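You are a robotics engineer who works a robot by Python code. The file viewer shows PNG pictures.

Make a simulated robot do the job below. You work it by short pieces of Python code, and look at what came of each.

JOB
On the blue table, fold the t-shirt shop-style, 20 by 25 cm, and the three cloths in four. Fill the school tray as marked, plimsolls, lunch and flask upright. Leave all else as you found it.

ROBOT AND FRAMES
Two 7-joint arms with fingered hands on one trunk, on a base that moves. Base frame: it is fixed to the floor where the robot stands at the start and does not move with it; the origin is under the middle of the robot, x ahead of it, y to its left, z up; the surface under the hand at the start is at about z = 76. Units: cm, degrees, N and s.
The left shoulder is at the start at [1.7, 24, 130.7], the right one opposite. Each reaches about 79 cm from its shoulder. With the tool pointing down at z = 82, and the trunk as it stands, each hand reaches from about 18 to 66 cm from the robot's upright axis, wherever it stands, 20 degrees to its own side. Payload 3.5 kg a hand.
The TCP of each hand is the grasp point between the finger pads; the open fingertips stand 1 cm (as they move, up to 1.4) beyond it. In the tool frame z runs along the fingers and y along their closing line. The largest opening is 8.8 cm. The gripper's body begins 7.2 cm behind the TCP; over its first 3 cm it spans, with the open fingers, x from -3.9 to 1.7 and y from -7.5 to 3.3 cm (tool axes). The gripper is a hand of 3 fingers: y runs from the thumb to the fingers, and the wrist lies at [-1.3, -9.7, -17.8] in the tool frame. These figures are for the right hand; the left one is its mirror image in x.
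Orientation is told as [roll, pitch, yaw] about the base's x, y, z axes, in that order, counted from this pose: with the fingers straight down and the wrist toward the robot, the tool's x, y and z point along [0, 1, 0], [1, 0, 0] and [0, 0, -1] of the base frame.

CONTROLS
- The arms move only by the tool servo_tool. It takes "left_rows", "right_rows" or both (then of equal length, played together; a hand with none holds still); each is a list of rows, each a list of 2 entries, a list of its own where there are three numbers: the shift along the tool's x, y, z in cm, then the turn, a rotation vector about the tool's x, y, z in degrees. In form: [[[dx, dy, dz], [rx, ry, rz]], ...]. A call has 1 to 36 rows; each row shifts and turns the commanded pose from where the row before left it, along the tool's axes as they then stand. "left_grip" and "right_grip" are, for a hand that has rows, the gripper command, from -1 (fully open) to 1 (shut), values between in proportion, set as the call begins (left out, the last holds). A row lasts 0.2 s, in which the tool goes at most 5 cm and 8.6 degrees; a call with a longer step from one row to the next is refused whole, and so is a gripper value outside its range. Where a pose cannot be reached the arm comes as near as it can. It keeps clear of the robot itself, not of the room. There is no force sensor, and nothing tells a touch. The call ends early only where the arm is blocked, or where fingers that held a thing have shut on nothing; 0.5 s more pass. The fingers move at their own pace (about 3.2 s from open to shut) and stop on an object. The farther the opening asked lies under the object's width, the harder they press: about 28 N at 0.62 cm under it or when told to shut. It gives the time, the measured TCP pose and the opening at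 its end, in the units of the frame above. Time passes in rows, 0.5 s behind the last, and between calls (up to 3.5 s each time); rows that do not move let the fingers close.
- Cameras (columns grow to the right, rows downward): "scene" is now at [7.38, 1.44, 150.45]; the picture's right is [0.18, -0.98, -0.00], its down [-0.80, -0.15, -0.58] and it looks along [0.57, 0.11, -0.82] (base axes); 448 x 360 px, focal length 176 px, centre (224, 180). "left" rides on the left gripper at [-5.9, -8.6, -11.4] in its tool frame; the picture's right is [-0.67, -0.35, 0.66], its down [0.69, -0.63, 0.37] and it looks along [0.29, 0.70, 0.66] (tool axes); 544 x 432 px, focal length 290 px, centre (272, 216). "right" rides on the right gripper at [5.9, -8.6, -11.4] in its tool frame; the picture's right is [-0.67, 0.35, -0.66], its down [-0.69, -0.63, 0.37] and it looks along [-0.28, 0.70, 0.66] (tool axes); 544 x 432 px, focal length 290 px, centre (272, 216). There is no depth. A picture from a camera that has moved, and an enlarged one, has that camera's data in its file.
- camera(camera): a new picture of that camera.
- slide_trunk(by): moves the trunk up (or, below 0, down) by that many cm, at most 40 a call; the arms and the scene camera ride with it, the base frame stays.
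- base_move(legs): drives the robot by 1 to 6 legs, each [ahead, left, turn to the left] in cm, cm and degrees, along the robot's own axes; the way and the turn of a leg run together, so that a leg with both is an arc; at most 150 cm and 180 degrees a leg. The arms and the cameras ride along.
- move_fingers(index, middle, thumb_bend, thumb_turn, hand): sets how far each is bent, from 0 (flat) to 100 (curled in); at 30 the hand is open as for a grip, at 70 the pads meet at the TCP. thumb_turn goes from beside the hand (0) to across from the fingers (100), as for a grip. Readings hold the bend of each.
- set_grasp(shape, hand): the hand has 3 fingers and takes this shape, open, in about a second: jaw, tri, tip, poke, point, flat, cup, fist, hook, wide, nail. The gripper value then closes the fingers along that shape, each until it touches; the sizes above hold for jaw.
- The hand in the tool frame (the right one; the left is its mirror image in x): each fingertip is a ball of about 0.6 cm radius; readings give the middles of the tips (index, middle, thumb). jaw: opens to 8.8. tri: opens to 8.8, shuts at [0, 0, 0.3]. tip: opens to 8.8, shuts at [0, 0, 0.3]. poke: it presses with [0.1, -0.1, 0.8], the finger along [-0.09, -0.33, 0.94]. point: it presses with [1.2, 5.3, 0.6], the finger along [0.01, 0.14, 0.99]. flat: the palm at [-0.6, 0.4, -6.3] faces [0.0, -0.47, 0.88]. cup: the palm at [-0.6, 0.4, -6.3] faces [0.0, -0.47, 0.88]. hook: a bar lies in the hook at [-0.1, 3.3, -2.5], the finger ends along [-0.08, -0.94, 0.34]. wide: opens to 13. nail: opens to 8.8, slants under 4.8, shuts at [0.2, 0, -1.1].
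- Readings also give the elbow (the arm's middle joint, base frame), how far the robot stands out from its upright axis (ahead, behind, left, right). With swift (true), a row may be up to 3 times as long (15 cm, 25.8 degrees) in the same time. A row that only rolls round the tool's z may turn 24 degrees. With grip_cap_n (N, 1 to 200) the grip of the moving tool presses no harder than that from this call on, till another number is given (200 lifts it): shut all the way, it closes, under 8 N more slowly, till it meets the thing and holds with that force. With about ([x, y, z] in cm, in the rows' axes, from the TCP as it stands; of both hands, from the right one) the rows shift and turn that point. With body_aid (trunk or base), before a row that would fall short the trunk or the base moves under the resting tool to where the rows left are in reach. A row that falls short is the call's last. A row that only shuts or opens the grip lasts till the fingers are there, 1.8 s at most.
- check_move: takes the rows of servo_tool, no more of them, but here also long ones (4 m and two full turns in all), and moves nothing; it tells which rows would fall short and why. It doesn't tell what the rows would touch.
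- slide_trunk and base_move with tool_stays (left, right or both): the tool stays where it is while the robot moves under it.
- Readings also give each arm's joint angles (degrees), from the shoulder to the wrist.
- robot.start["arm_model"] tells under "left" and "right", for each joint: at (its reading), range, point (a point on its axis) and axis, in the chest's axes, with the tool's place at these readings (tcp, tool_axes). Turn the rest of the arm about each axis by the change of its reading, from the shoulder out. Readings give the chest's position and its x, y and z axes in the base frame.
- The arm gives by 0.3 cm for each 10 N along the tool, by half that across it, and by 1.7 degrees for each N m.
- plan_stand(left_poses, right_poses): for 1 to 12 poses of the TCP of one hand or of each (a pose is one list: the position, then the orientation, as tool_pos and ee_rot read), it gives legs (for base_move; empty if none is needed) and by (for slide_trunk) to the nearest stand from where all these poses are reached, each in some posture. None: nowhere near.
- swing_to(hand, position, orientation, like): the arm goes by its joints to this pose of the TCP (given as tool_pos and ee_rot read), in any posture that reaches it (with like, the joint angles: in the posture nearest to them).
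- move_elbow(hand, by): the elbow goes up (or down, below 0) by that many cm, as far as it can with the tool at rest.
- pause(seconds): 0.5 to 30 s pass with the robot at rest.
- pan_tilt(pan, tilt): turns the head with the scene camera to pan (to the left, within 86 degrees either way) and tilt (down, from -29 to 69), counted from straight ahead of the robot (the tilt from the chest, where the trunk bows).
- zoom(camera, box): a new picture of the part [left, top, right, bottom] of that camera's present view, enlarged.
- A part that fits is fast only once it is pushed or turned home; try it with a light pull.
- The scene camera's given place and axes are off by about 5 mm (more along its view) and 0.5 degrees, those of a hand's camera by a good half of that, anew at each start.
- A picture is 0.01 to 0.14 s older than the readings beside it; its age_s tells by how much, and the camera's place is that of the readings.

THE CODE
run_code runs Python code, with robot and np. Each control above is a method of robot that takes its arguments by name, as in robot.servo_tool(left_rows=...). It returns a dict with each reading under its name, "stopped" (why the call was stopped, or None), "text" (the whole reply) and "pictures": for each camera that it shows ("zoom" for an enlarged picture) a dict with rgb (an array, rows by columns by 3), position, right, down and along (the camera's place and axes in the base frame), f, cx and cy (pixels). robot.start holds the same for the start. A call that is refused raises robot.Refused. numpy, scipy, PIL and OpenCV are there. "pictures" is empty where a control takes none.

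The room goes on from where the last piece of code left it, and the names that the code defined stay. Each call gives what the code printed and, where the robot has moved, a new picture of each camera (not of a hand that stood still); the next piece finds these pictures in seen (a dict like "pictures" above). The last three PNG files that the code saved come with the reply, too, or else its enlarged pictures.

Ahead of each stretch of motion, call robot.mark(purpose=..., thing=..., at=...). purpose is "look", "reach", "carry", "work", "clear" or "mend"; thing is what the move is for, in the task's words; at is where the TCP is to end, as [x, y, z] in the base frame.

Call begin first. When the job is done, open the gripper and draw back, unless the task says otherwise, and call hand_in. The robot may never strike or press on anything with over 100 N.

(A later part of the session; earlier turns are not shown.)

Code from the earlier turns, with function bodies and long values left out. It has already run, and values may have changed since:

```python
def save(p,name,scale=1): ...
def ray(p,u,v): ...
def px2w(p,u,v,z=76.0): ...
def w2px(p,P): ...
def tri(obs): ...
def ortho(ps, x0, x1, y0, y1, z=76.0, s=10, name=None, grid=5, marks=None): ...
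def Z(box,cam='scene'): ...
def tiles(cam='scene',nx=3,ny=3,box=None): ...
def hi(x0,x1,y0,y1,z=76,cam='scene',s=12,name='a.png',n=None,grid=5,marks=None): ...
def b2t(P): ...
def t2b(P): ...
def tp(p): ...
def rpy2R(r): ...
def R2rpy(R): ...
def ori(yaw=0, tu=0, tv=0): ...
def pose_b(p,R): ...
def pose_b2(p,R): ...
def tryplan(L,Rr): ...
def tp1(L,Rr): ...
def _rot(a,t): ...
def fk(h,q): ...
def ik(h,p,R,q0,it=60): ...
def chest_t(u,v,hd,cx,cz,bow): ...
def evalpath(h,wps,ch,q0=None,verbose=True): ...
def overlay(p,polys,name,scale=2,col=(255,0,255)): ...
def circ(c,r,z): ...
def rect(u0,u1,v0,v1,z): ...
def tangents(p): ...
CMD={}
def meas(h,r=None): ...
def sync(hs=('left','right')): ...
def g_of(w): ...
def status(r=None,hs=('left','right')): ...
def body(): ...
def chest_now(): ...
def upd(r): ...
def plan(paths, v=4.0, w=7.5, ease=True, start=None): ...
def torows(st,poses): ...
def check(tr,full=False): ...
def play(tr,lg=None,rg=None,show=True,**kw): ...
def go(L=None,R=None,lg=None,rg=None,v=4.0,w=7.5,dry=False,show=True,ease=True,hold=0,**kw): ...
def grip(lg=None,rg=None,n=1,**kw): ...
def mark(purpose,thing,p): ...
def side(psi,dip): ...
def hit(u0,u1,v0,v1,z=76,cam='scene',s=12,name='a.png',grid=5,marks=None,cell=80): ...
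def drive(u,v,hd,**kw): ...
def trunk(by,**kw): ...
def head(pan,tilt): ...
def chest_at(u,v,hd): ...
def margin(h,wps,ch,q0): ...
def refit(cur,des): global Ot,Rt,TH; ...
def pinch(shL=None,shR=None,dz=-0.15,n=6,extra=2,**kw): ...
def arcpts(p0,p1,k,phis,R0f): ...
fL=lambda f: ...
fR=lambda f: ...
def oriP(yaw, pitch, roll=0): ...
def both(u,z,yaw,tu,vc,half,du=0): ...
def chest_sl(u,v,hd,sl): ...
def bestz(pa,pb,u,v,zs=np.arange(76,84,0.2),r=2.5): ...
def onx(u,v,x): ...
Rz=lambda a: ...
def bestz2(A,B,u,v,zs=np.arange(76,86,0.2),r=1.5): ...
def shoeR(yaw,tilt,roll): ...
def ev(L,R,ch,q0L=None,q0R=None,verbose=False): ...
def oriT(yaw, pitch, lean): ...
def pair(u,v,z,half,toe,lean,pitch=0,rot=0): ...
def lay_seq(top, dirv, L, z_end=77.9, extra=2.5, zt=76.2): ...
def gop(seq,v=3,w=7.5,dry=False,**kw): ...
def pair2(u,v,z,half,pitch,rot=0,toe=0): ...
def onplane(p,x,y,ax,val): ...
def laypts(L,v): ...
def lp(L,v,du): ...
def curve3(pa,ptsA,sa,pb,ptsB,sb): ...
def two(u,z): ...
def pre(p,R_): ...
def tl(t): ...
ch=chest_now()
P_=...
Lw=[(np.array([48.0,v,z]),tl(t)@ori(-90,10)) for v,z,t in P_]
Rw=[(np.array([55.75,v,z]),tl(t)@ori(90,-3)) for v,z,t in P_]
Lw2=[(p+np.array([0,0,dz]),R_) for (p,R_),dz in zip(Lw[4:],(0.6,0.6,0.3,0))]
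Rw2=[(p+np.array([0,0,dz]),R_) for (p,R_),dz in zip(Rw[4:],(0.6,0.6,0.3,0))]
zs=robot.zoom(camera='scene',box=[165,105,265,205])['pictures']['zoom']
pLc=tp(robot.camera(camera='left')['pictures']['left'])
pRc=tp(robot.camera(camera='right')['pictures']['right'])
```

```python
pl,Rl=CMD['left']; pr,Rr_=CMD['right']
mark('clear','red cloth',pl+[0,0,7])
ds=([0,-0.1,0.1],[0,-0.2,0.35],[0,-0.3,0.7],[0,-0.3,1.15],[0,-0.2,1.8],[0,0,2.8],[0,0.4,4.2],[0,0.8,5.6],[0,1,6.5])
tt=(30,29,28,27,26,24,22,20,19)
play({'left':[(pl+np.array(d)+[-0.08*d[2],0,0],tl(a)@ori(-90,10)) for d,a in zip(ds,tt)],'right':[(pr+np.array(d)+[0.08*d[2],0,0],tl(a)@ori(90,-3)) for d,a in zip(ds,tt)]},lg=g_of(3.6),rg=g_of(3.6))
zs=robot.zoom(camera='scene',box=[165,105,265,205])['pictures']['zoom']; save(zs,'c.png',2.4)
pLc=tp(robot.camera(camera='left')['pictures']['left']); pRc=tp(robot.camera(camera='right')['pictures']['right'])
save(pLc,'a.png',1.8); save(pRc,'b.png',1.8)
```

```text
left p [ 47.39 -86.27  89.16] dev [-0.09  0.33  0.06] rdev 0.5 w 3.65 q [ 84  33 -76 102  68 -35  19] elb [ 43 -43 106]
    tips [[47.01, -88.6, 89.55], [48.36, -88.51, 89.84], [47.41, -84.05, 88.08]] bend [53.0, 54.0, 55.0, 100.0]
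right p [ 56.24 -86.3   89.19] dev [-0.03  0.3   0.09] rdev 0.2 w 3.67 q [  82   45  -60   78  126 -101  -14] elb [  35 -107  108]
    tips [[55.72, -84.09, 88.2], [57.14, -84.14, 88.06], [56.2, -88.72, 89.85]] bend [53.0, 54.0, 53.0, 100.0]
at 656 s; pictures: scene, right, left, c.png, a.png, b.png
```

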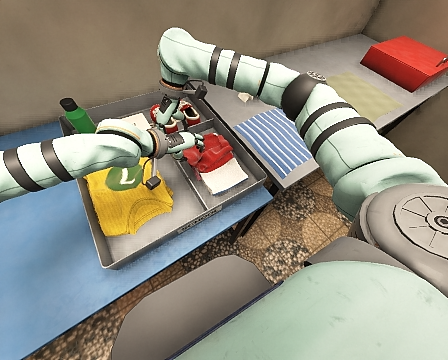

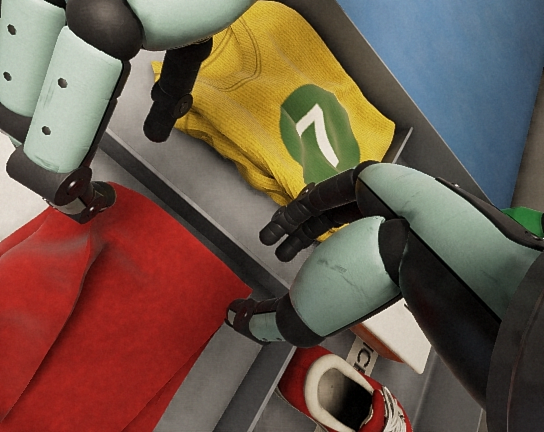

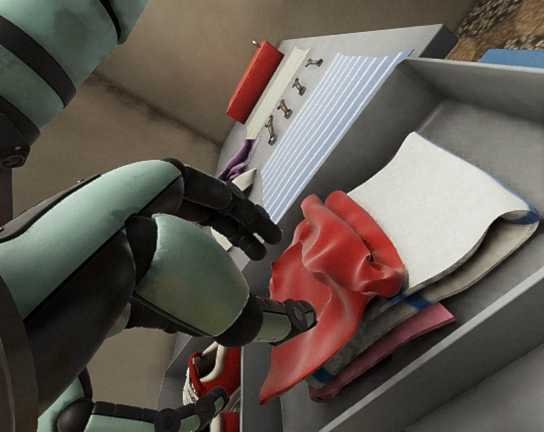

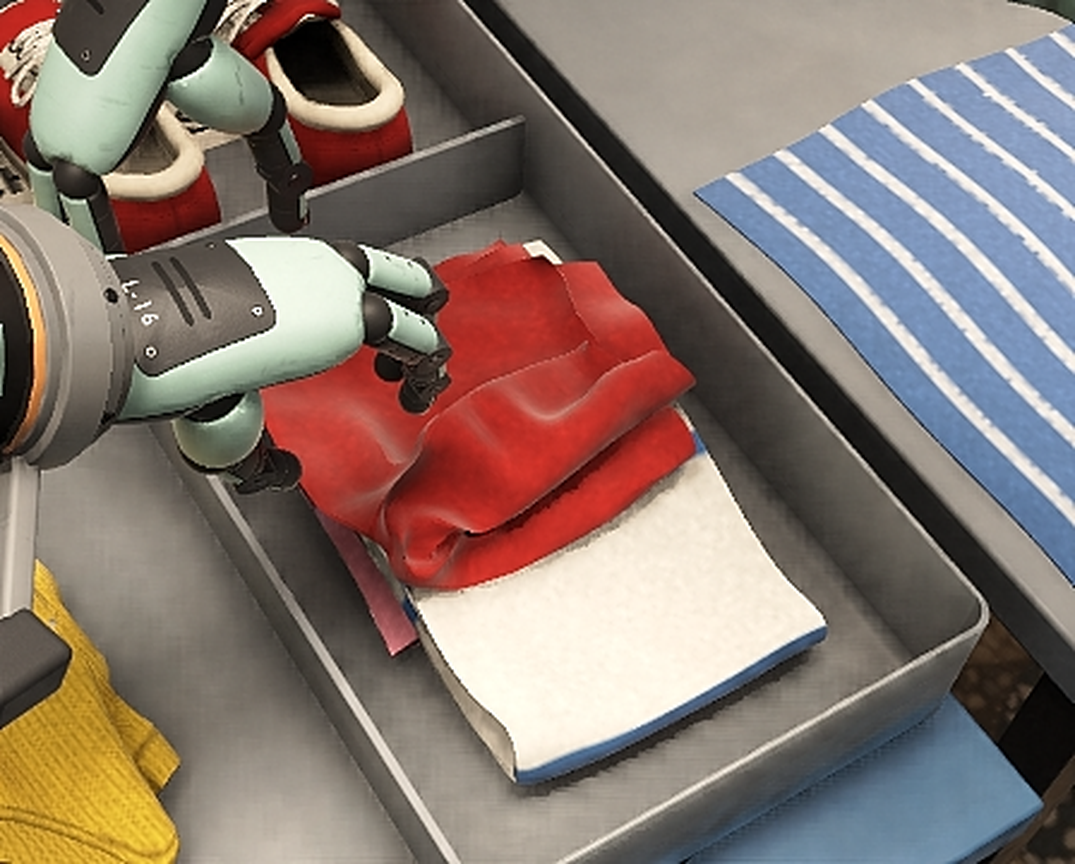

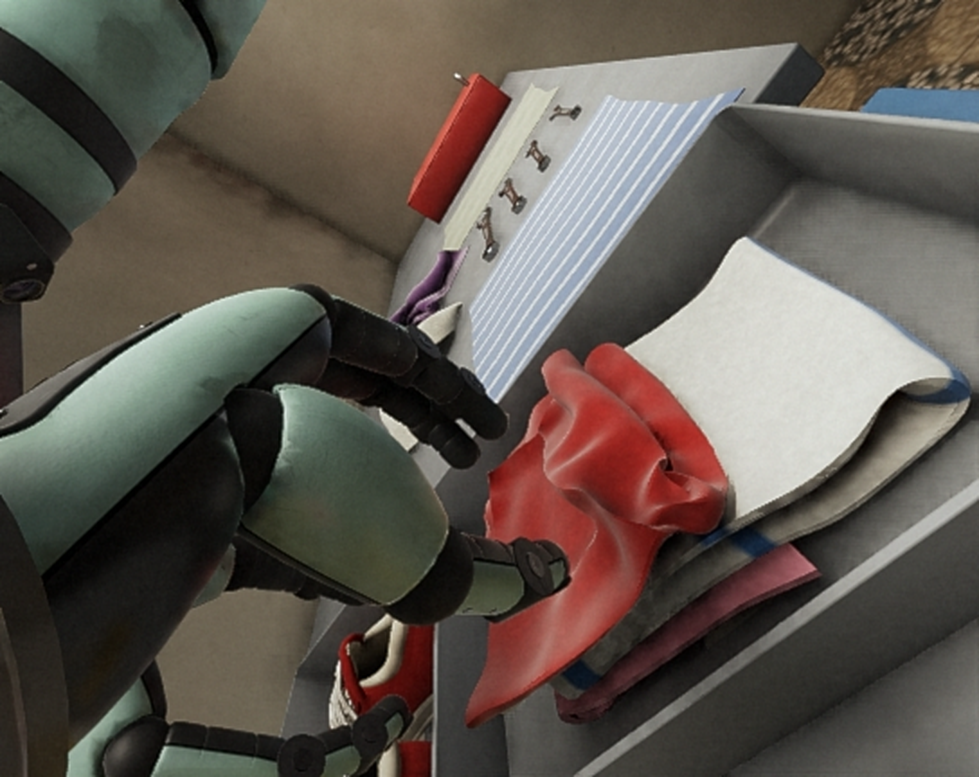

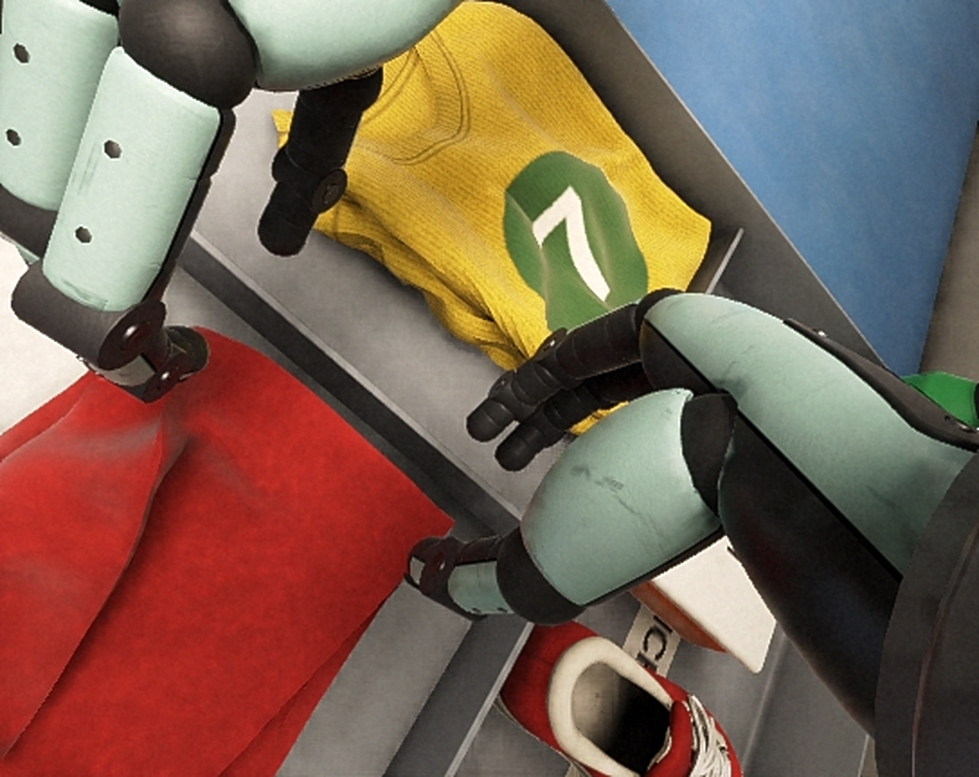

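```python
zl=robot.zoom(camera='left',box=[240,170,440,410])['pictures']['zoom']; save(zl,'a.png',2)
zs=robot.zoom(camera='scene',box=[185,128,240,178])['pictures']['zoom']; save(zs,'b.png',2.4)
```

```text
at 656 s; pictures: a.png, b.png
```

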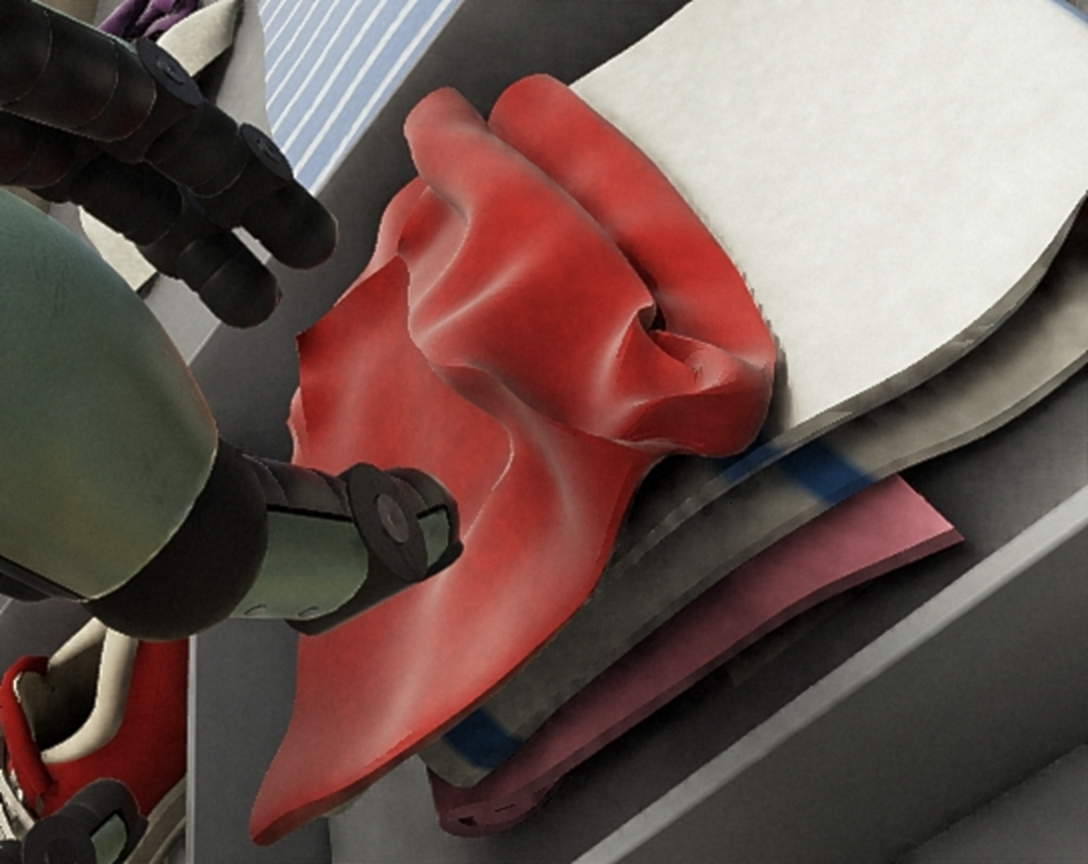

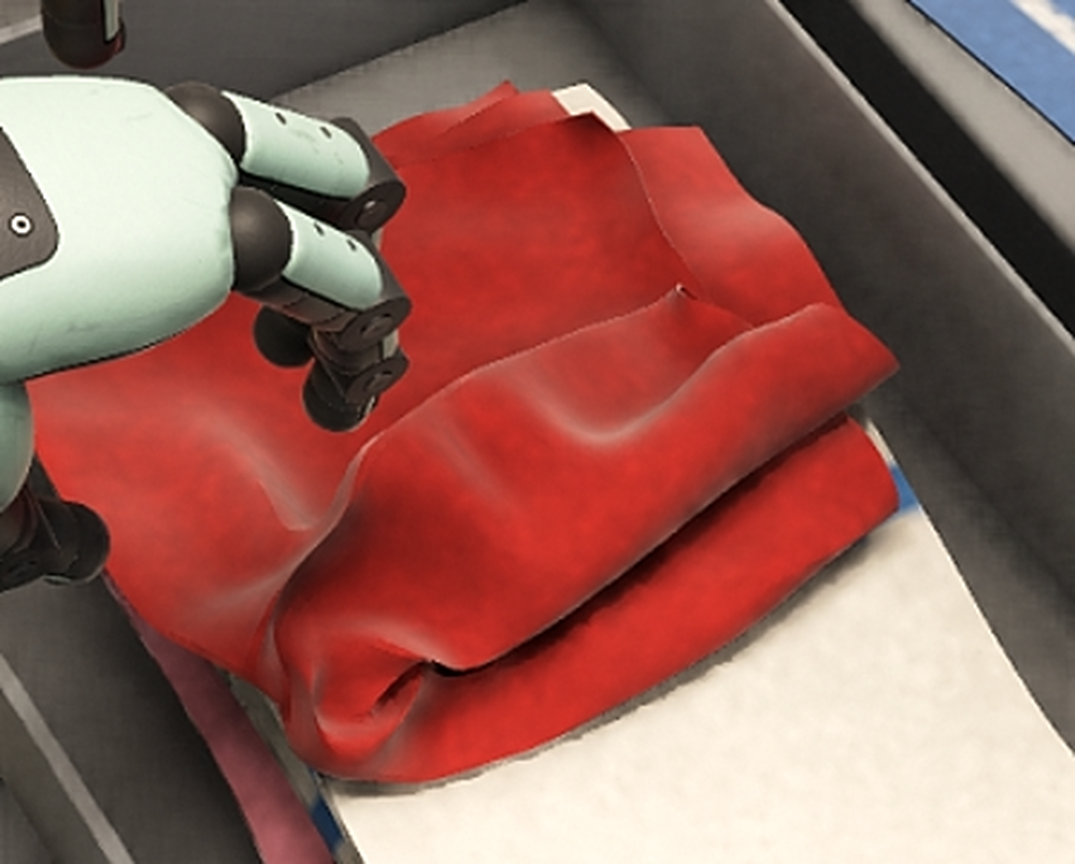

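```python
a,c=tp(zl),tp(zs)
for nm,(xs,ys),(xl,yl) in (('top corner B',(592,113),(298,335)),('pleat end',(681,287),(399,255)),('top nose end hi',(820,305),(405,125)),('top nose end lo',(899,366),(447,88)),('knot',(432,662),(641,307)),('bottom nose end',(898,500),(545,76)),('pleat mid',(470,372),(425,355)),('C',(700,127),(380,245)),('A',(506,82),(290,420))):
    X,r=tri([(c,xs/2.4,ys/2.4),(a,xl/2,yl/2)]); print(nm,np.round(X,1),round(r[0],2))
print('fold far corner',tri([(a,255/2,838/2),(pRc,453/1.8,523/1.8)]))
```

```text
top corner B [  56.5 -100.    82.8] 0.02
pleat end [ 52.1 -99.4  82.1] 0.03
top nose end hi [  48.9 -100.5   84.1] 0.03
top nose end lo [  47.6 -101.6   83.2] 0.09
knot [ 46.  -90.1  82.6] 0.06
bottom nose end [  45.6 -100.6   81.6] 0.01
pleat mid [ 51.6 -94.2  82.8] 0.06
C [  54.3 -101.9   82.1] 1.1
A [ 59.5 -99.7  81.2] 0.04
fold far corner (array([ 58.72468038, -86.09268542,  83.52447104]), [0.06690874989722814, 0.06690874989721253])
at 656 s; pictures: none, as the robot has not moved
```

```python
SP=np.array([51.5,-97.6,81.8])
Lw=[((45,-78,94),tl(20)@ori(-85,10)),((41,-64,98),oriP(-70,20)),((38,-54,99),oriP(-60,20))]
Rw=[((55.5,-90,91),tl(8)@ori(65,0)),((53,-95,90.5),ori(30)),(SP+[0,0,6.5],ori(0))]
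ch=chest_now()
evalpath('left',Lw,ch,np.array([84,33,-76,102,68,-35,19.])); evalpath('right',Rw+[(SP,ori(0))],ch,np.array([82,45,-60,78,126,-101,-14.]))
tr=go(L=Lw,R=Rw,dry=True,v=3.5,w=8)
```

```text
left [ 45 -78  94] err 0.0 0 q [ 81  50 -70 122  67 -40  31] elb [ 41 -34 108] wr [ 42 -63 107]
left [ 41 -64  98] err 0.0 0 q [ 37  42 -11 142  97 -93  33] elb [ 30 -30  92] wr [ 37 -49 111]
left [ 38 -54  99] err 1.3 4 q [-47 108  54 142 117 -21  -9] elb [ 17 -17 120] wr [ 34 -40 113]
right [ 55.5 -90.   91. ] err 0.0 0 q [ 72  60 -52  96 113 -80  -1] elb [  30 -115  107] wr [ 53 -97 110]
right [ 53.  -95.   90.5] err 0.0 0 q [ 62  75 -51 113  90 -64  37] elb [  23 -120  109] wr [  45 -101  108]
right [ 51.5 -97.6  88.3] err 0.0 0 q [ 61  76 -55 122  72 -77  84] elb [  23 -120  109] wr [ 42 -99 106]
right [ 51.5 -97.6  81.8] err 0.0 0 q [ 54  71 -58 118  60 -71  84] elb [  23 -119  105] wr [ 42 -99 100]
13 rows: left hand would fall short: row 10, 11, 12, 13 (row 10: joint 4 at its end (1 is at the shoulder); short by 2.5 cm and 2.0 degrees; the last pose is in reach with the trunk moved by 5.0 cm; with body_aid the robot looks for a place from which the rows are in reach)
left fingertips at the last pose, as now bent (base frame): [[48.2, -47.1, 99.5], [49.2, -46.2, 99.5], [45.4, -43.4, 97.9]]
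right fingertips at the last pose, as now bent (base frame): [[71.5, -84.0, 88.1], [71.8, -85.4, 88.1], [66.8, -85.5, 88.2]]
at 656 s; pictures: scene
```

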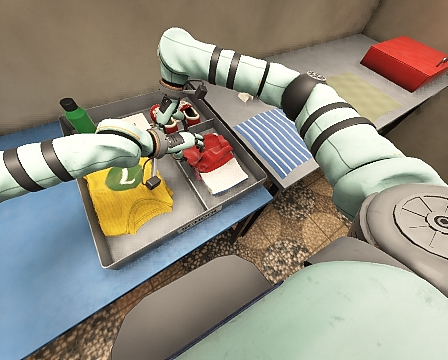

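```python
Lw=[((47,-78,94),tl(18)@ori(-90,8)),((47,-62,97),tl(14)@ori(-90,4)),((47,-46,97),tl(10)@ori(-90,0))]
evalpath('left',Lw,ch,np.array([84,33,-76,102,68,-35,19.]))
mark('reach','red cloth',SP)
go(L=Lw,R=Rw,v=4,w=8,rg=g_of(3.4))
zs=robot.zoom(camera='scene',box=[165,105,265,205])['pictures']['zoom']; save(zs,'c.png',2.4)
pRc=tp(robot.camera(camera='right')['pictures']['right']); save(pRc,'b.png',2)
ortho(pRc,42,64,-106,-82,82,32,'a.png',2);
```

```text
left [ 47 -78  94] err 0.0 0 q [ 89  51 -76 114  85 -33  10] elb [ 42 -35 111] wr [ 46 -63 108]
left [ 47 -62  97] err 0.0 0 q [ 84  79 -72 122 131 -41 -28] elb [ 33 -23 116] wr [ 47 -48 112]
left [ 47 -46  97] err 0.0 0 q [ 39  88 -23 112 152 -77 -37] elb [ 24 -18 111] wr [ 48 -33 113]
left p [ 46.81 -45.6   96.97] dev [-0.19  0.4  -0.03] rdev 0.5 w 3.65 q [ 66  99 -58 113 162 -66 -53] elb [ 23 -18 117]
    tips [[46.36, -47.95, 97.06], [47.74, -47.96, 97.13], [46.8, -43.24, 96.25]] bend [53.0, 54.0, 55.0, 100.0]
right p [ 51.38 -97.25  88.44] dev [-0.12  0.35  0.14] rdev 0.2 w 3.54 q [ 59  76 -52 122  72 -78  84] elb [  22 -120  108]
    tips [[53.65, -96.71, 88.14], [53.71, -98.16, 88.19], [49.02, -97.31, 88.19]] bend [55.0, 55.0, 53.0, 100.0]
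at 659 s; pictures: scene, right, left, c.png, b.png, a.png
```

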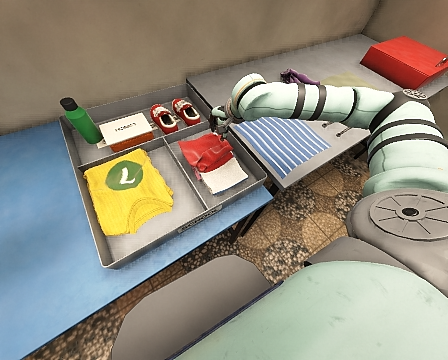

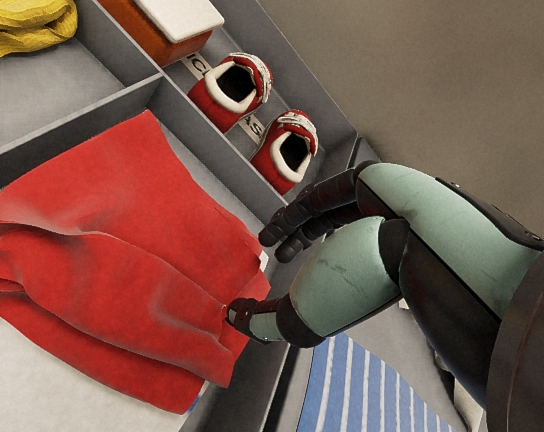

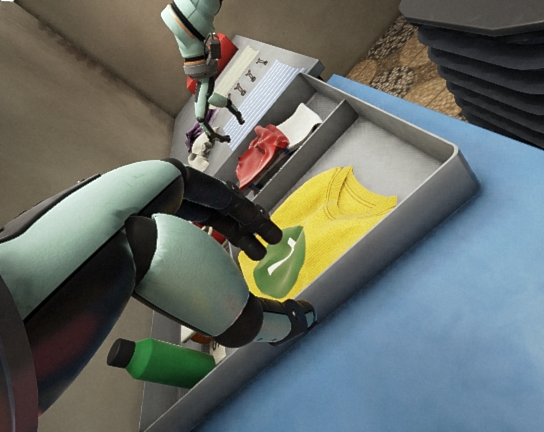

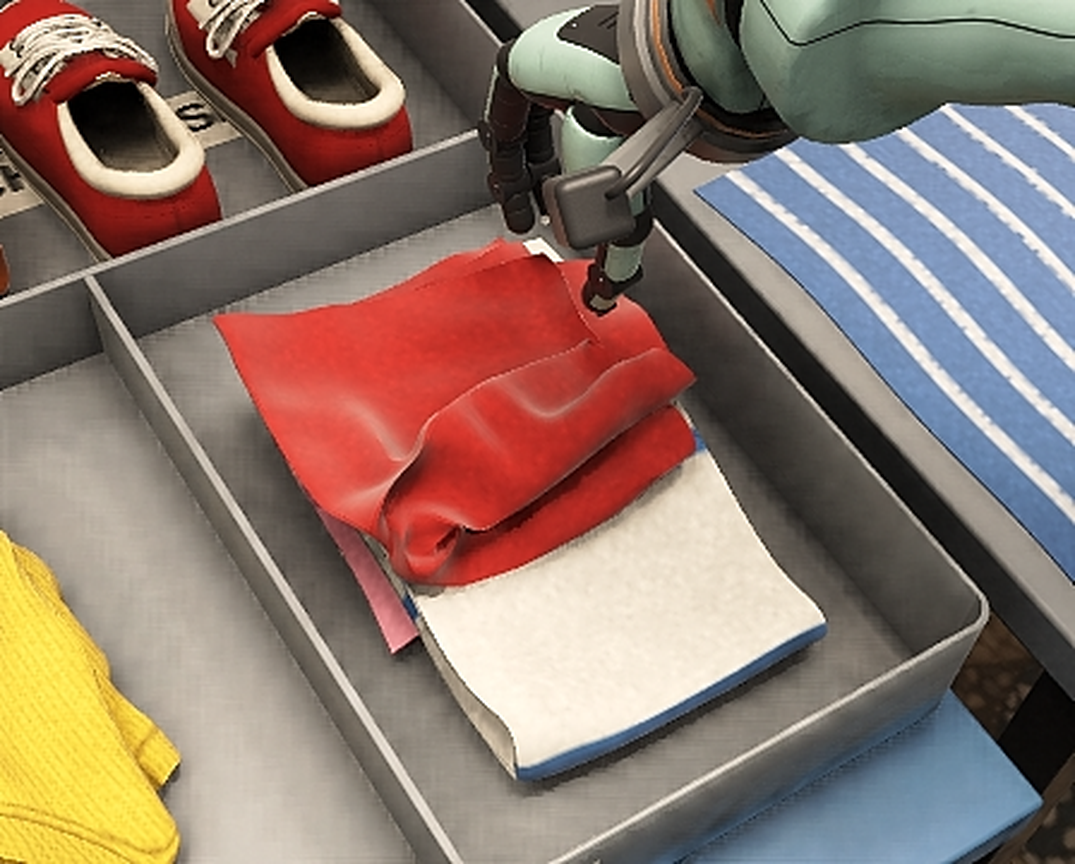

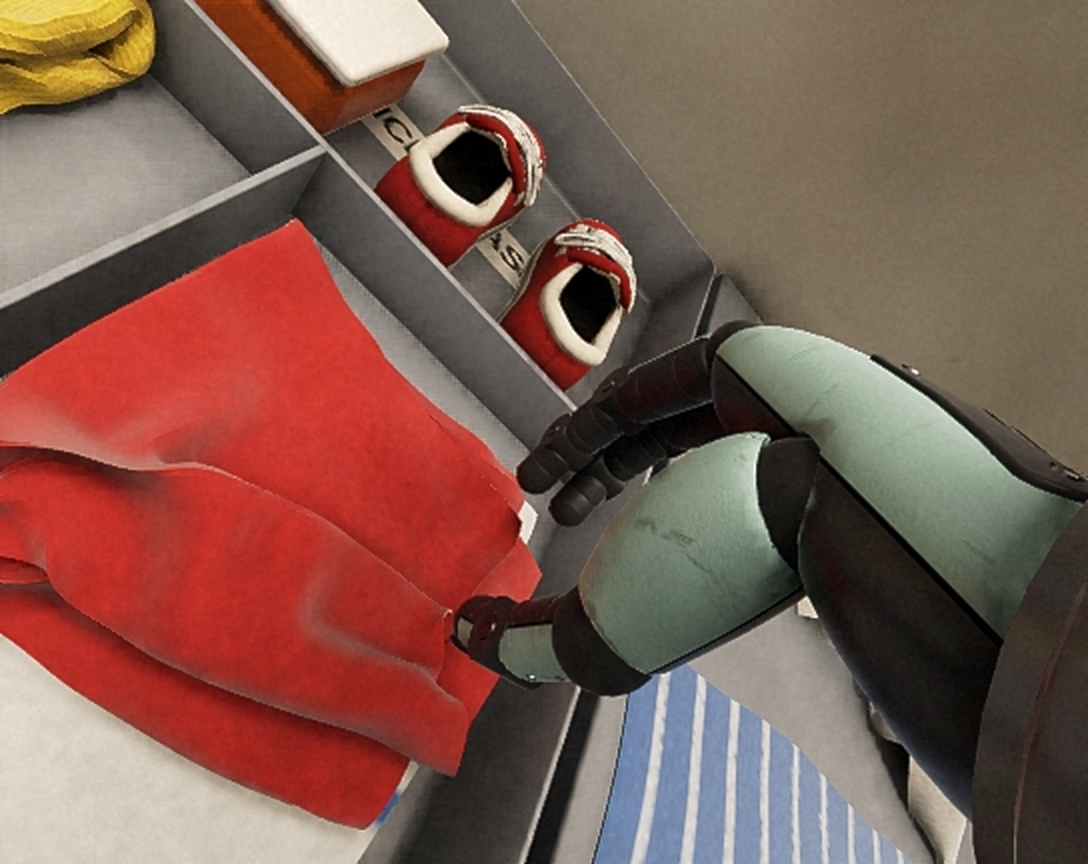

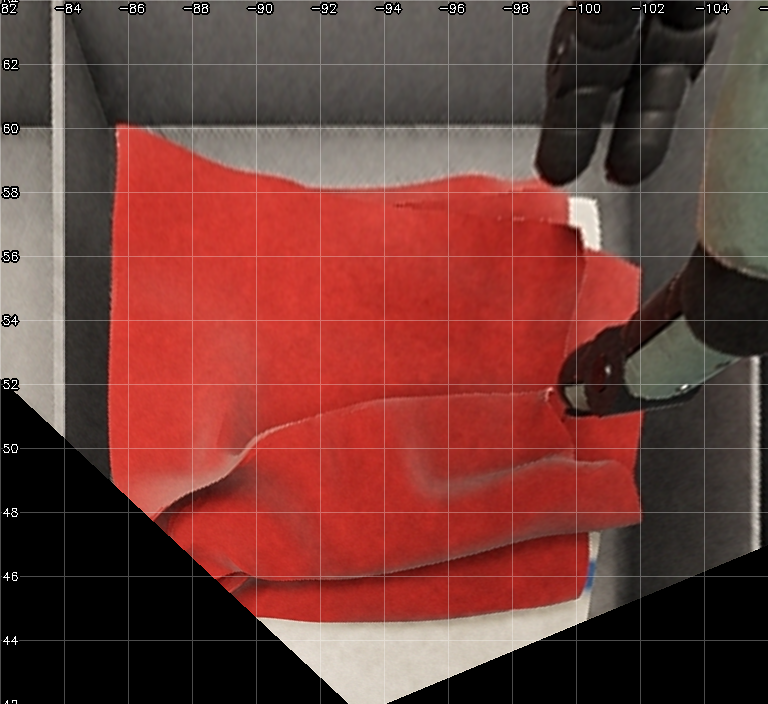

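```python
SP=np.array([51.6,-97.9,81.7])
mark('work','red cloth',SP)
go(R=[(SP+[0,0,2.5],ori(0)),(SP,ori(0))],v=[2.2,1.2])
play({'right':[(SP+[-0.04*i,0,-0.02*i],ori(0)) for i in range(1,9)]},rg=g_of(7.8))
zs=robot.zoom(camera='scene',box=[165,105,265,205])['pictures']['zoom']; save(zs,'c.png',2.4)
pRc=tp(robot.camera(camera='right')['pictures']['right']); save(pRc,'b.png',1.8)
```

```text
right p [ 51.53 -97.62  81.77] dev [-0.07  0.28  0.07] rdev 0.2 w 3.54 q [ 53  71 -56 118  60 -72  83] elb [  22 -119  105]
    tips [[53.8, -97.07, 81.46], [53.85, -98.52, 81.51], [49.17, -97.68, 81.53]] bend [55.0, 55.0, 53.0, 100.0]
right p [ 51.21 -97.66  81.68] dev [-0.07  0.24  0.14] rdev 0.3 w 7.61 q [ 52  72 -56 118  60 -71  83] elb [  22 -119  105]
    tips [[55.71, -97.12, 81.45], [55.69, -98.67, 81.41], [46.75, -97.73, 81.42]] bend [35.0, 34.0, 36.0, 98.0]
at 664 s; pictures: scene, right, c.png, b.png
```

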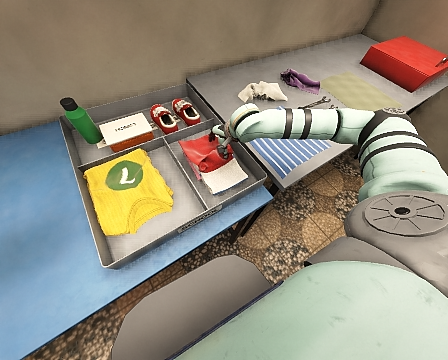

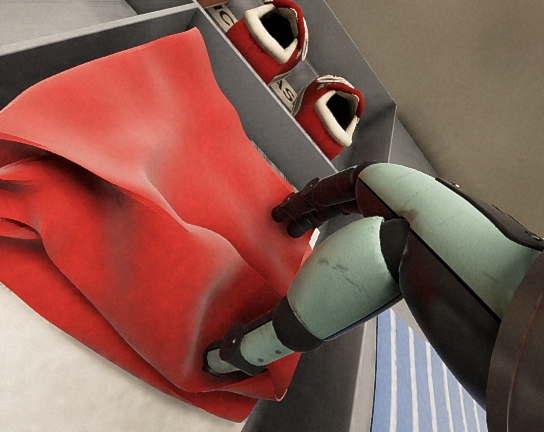

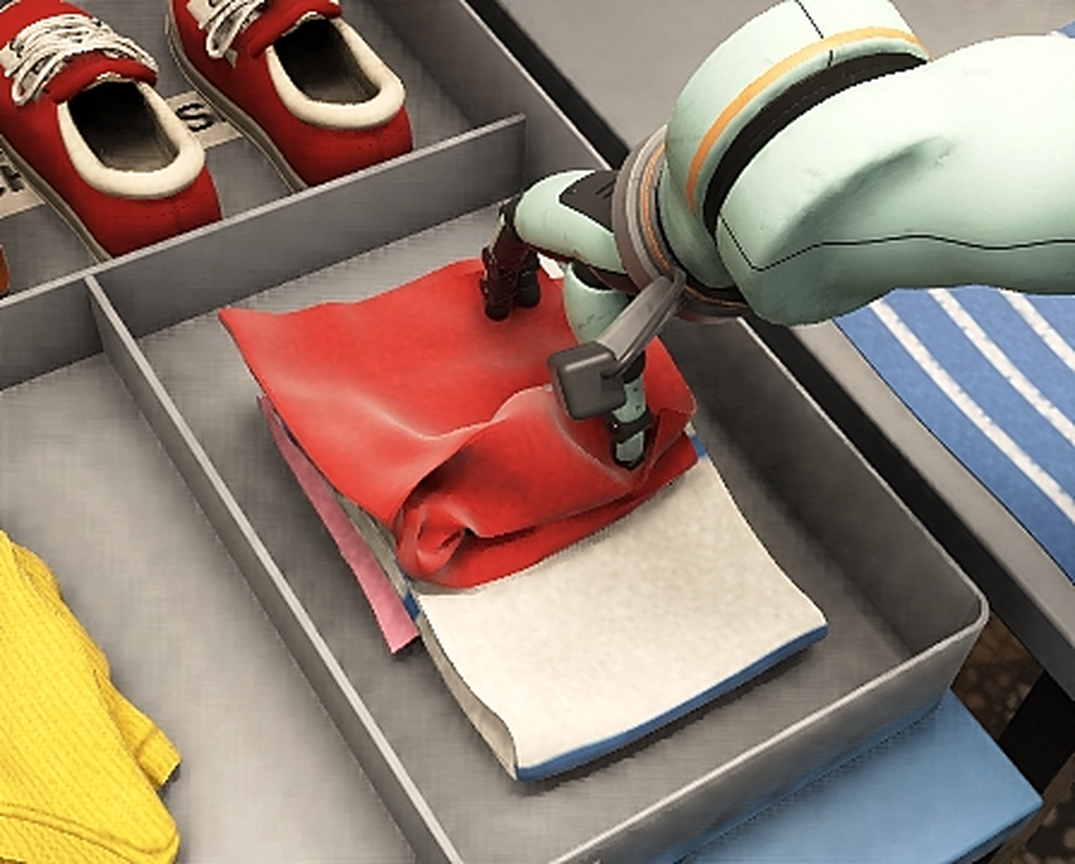

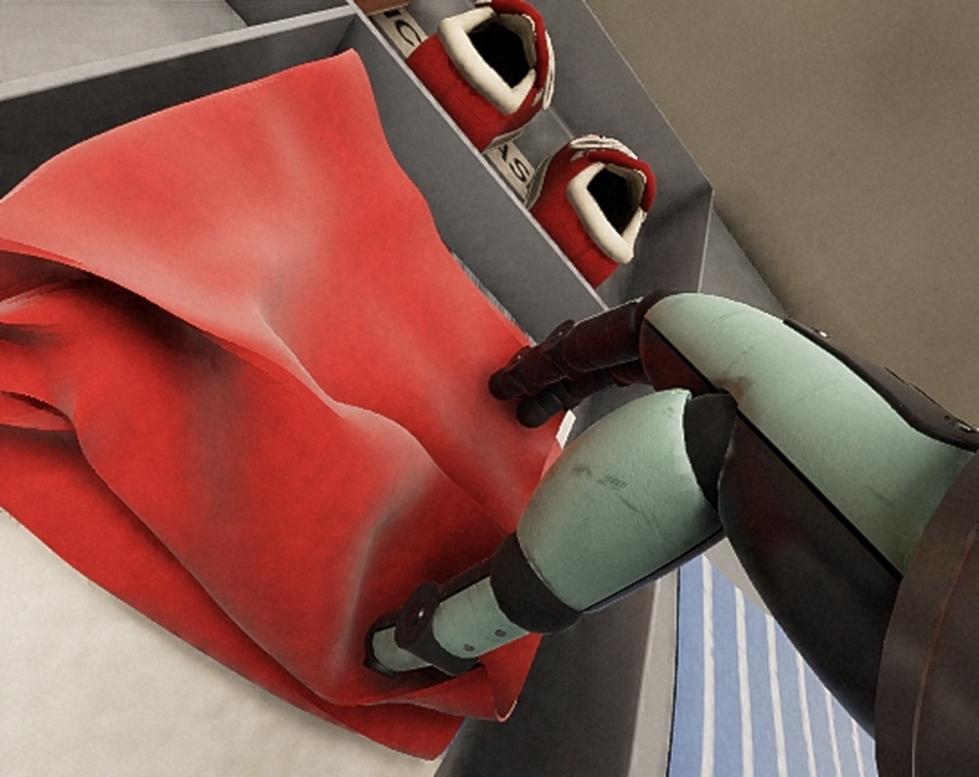

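```python
pr,Rr_=CMD['right']
mark('clear','red cloth',pr+[0,0,9])
go(R=[(pr+[-0.2,0,2.0],ori(0)),(pr+[0,0,9],ori(0))],v=[1.2,2.8])
zs=robot.zoom(camera='scene',box=[170,120,250,190])['pictures']['zoom']; save(zs,'c.png',2.4)
pRc=tp(robot.camera(camera='right')['pictures']['right'])
ortho(pRc,42,64,-106,-82,82,32,'a.png',2);
zl=robot.zoom(camera='left',box=[220,100,320,200])['pictures']['zoom']; save(zl,'b.png',2)
```

```text
right p [ 51.16 -97.63  90.67] dev [-0.12  0.27  0.13] rdev 0.2 w 7.61 q [ 62  78 -52 123  77 -79  83] elb [  22 -120  110]
    tips [[55.66, -97.09, 90.43], [55.63, -98.64, 90.4], [46.58, -97.63, 90.44]] bend [35.0, 34.0, 36.0, 98.0]
at 665 s; pictures: scene, right, c.png, a.png, b.png
```

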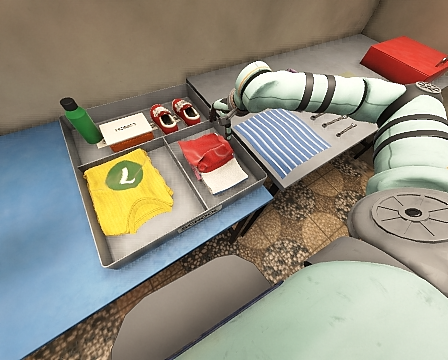

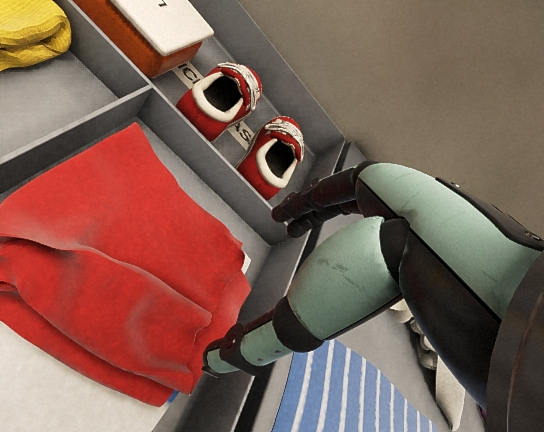

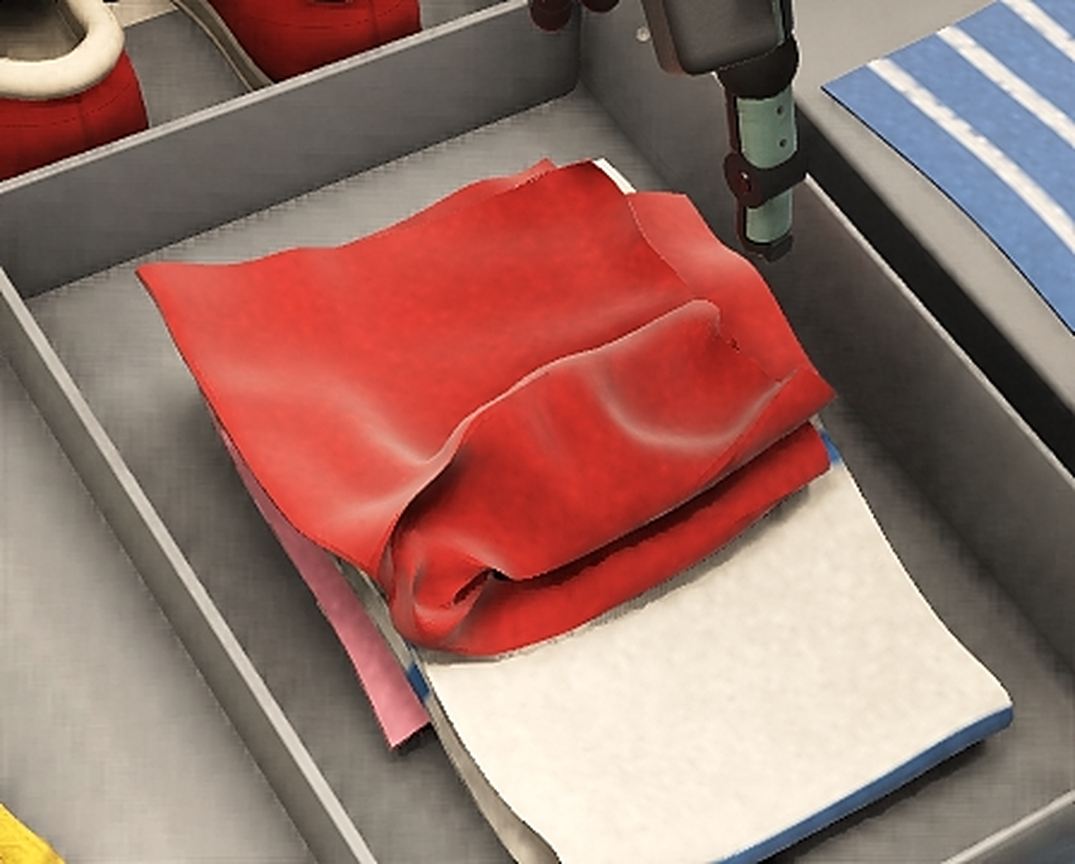

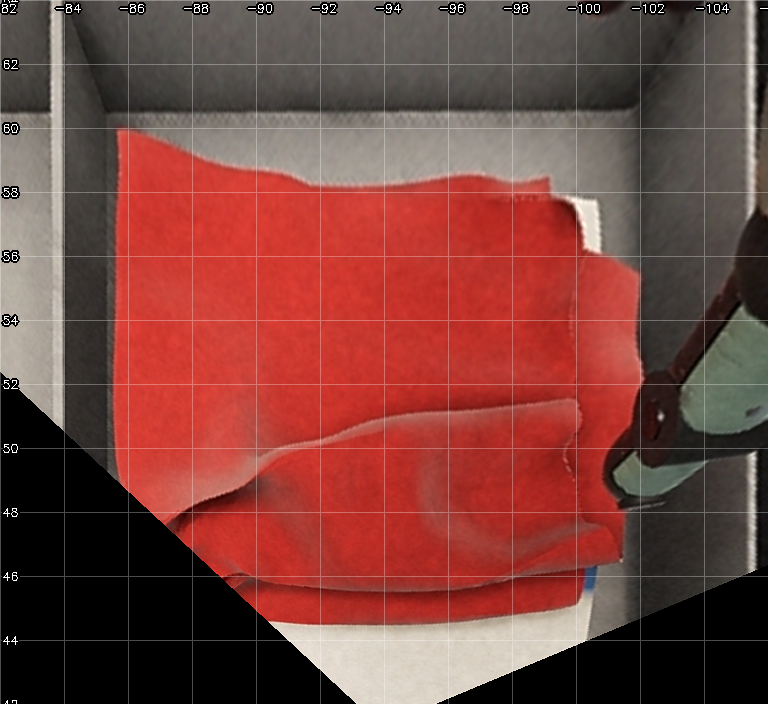

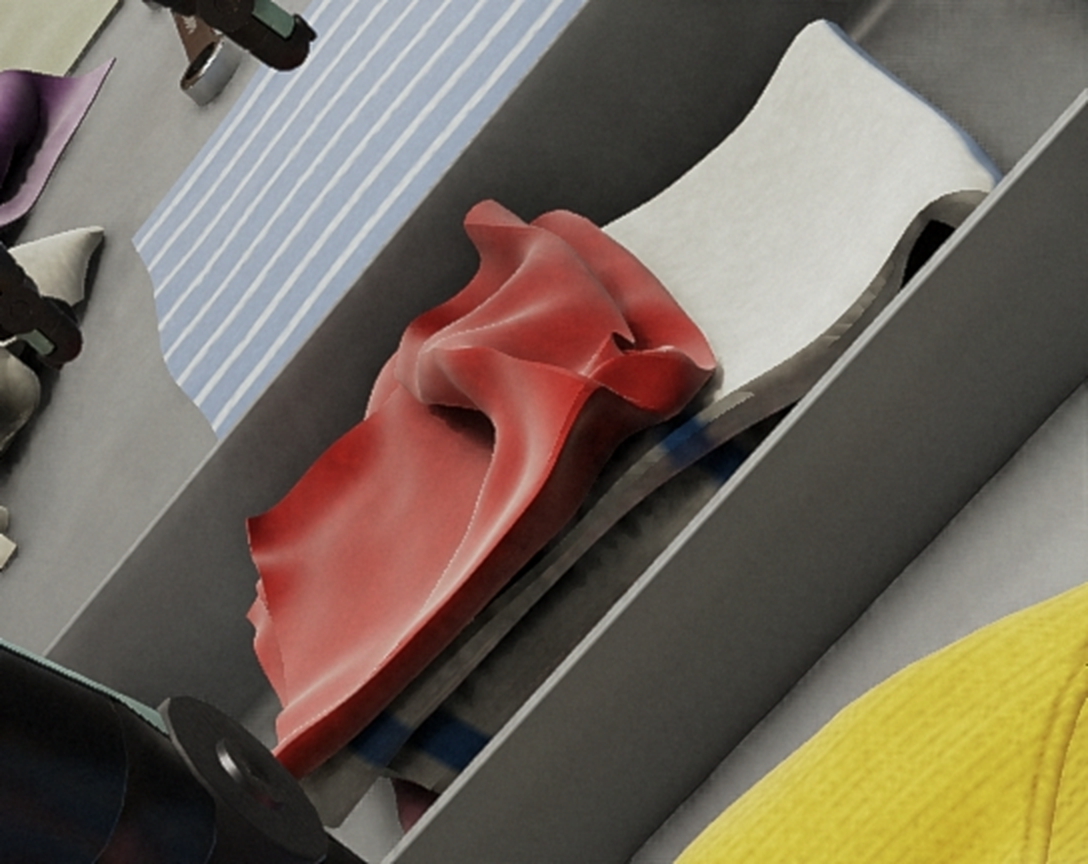

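```python
ts=hit(28,100,-110,-50,z=79.5,s=15,name='a.png',grid=5)
zs=robot.zoom(camera='scene',box=[50,80,280,280])['pictures']['zoom']; save(zs,'b.png',2.6)
zl=robot.zoom(camera='left',box=[220,130,440,330])['pictures']['zoom']; save(zl,'c.png',2)
```

```text
at 665 s; pictures: a.png, b.png, c.png
```

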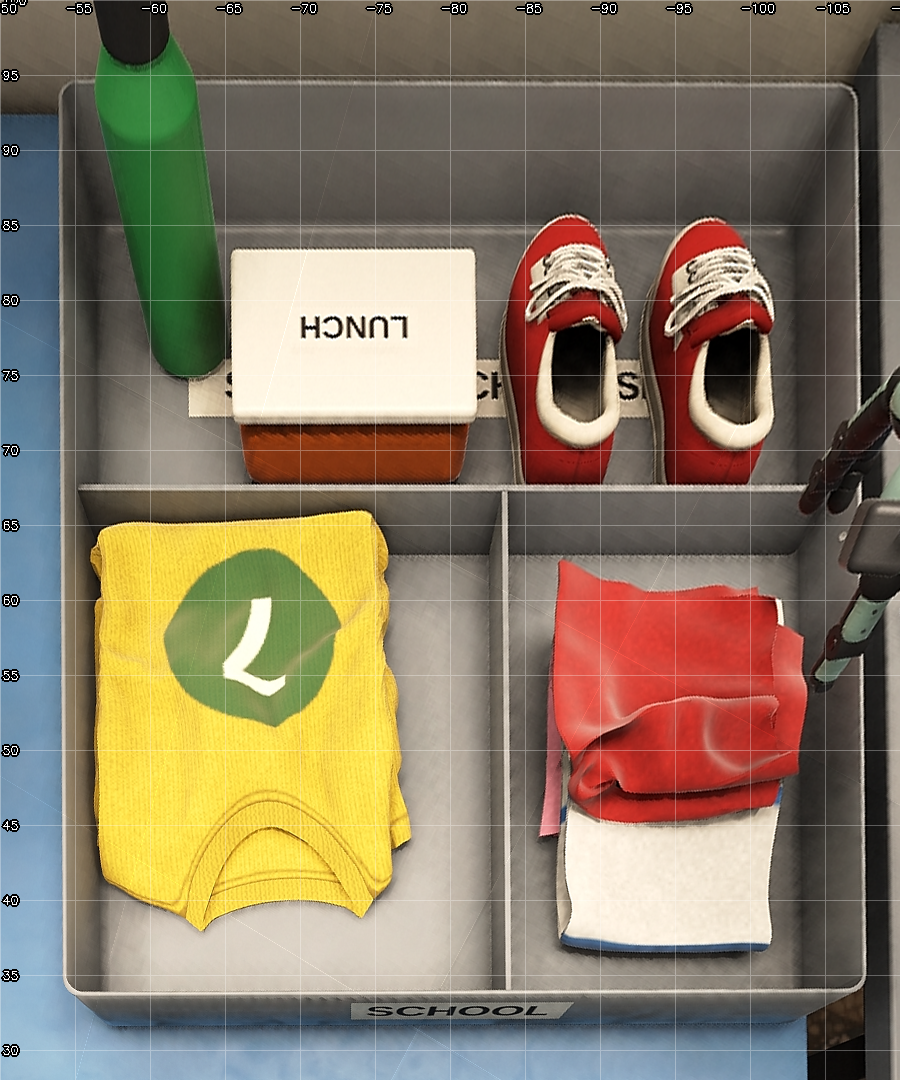

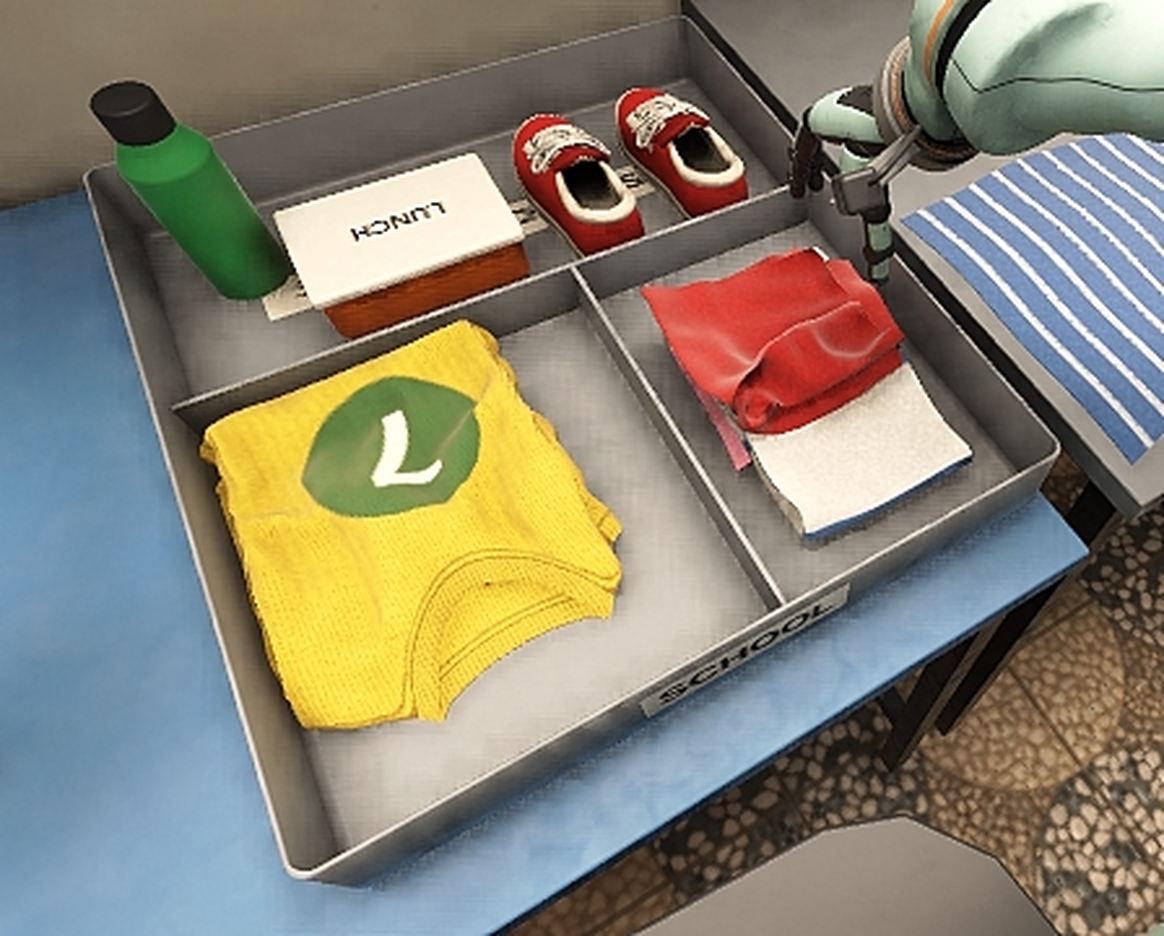

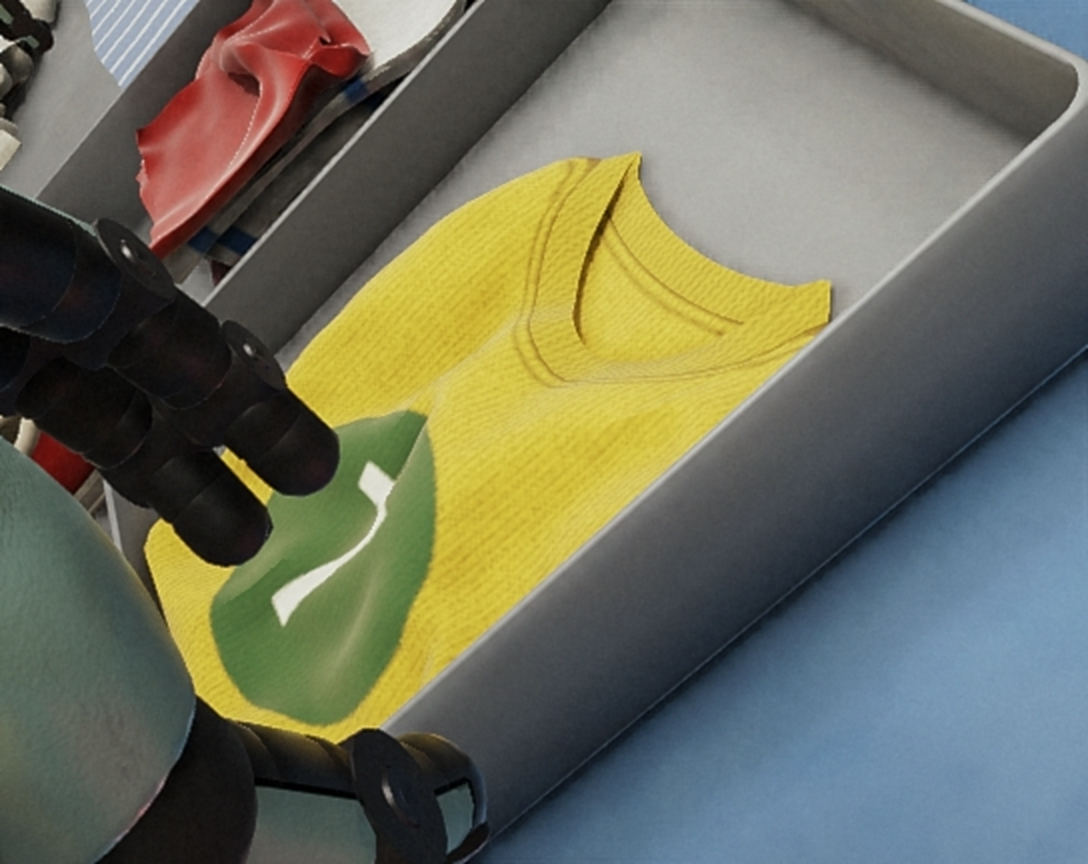

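```python
a,c=tp(zl),tp(zs)
print('collar L',tri([(c,445/2.6,722/2.6),(a,830/2,281/2)])); print('collar R',tri([(c,612/2.6,618/2.6),(a,640/2,152/2)]))
for z_ in (81,82): print('far fold',px2w(c,340/2.6,365/2.6,z_))
Lw=[((43,-41,104),oriP(-88,12))]; Rw=[((46,-104,105),ori(10))]
ch=chest_now()
evalpath('left',Lw,ch,np.array([66,99,-58,113,162,-66,-53.])); evalpath('right',Rw,ch,np.array([62,78,-52,123,77,-79,83.]))
tr=go(L=Lw,R=Rw,dry=True,v=2.2)
```

```text
collar L (array([ 38.96996624, -63.01962704,  76.8277529 ]), [0.07790754510374605, 0.07790754510375596])
collar R (array([ 39.96507844, -74.22117034,  76.76177455]), [0.04292660030211431, 0.04292660030211655])
far fold [ 64.51307346 -65.89847199  81.        ]
far fold [ 63.54794779 -66.0584101   82.        ]
left [ 43 -41 104] err 0.0 0 q [ 16  85  16 112 162 -98 -22] elb [ 20 -16 109] wr [ 44 -28 119]
right [  46 -104  105] err 0.0 0 q [ 67 104 -41 123 112 -72  51] elb [  12 -122  120] wr [  37 -107  123]
9 rows: every row is in reach
left fingertips at the last pose, as now bent (base frame): [[49.2, -33.8, 104.1], [50.6, -33.4, 104.1], [48.5, -29.0, 103.2]]
right fingertips at the last pose, as now bent (base frame): [[69.1, -90.2, 104.8], [69.7, -91.6, 104.8], [60.9, -94.1, 104.9]]
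at 665 s; pictures: scene
```

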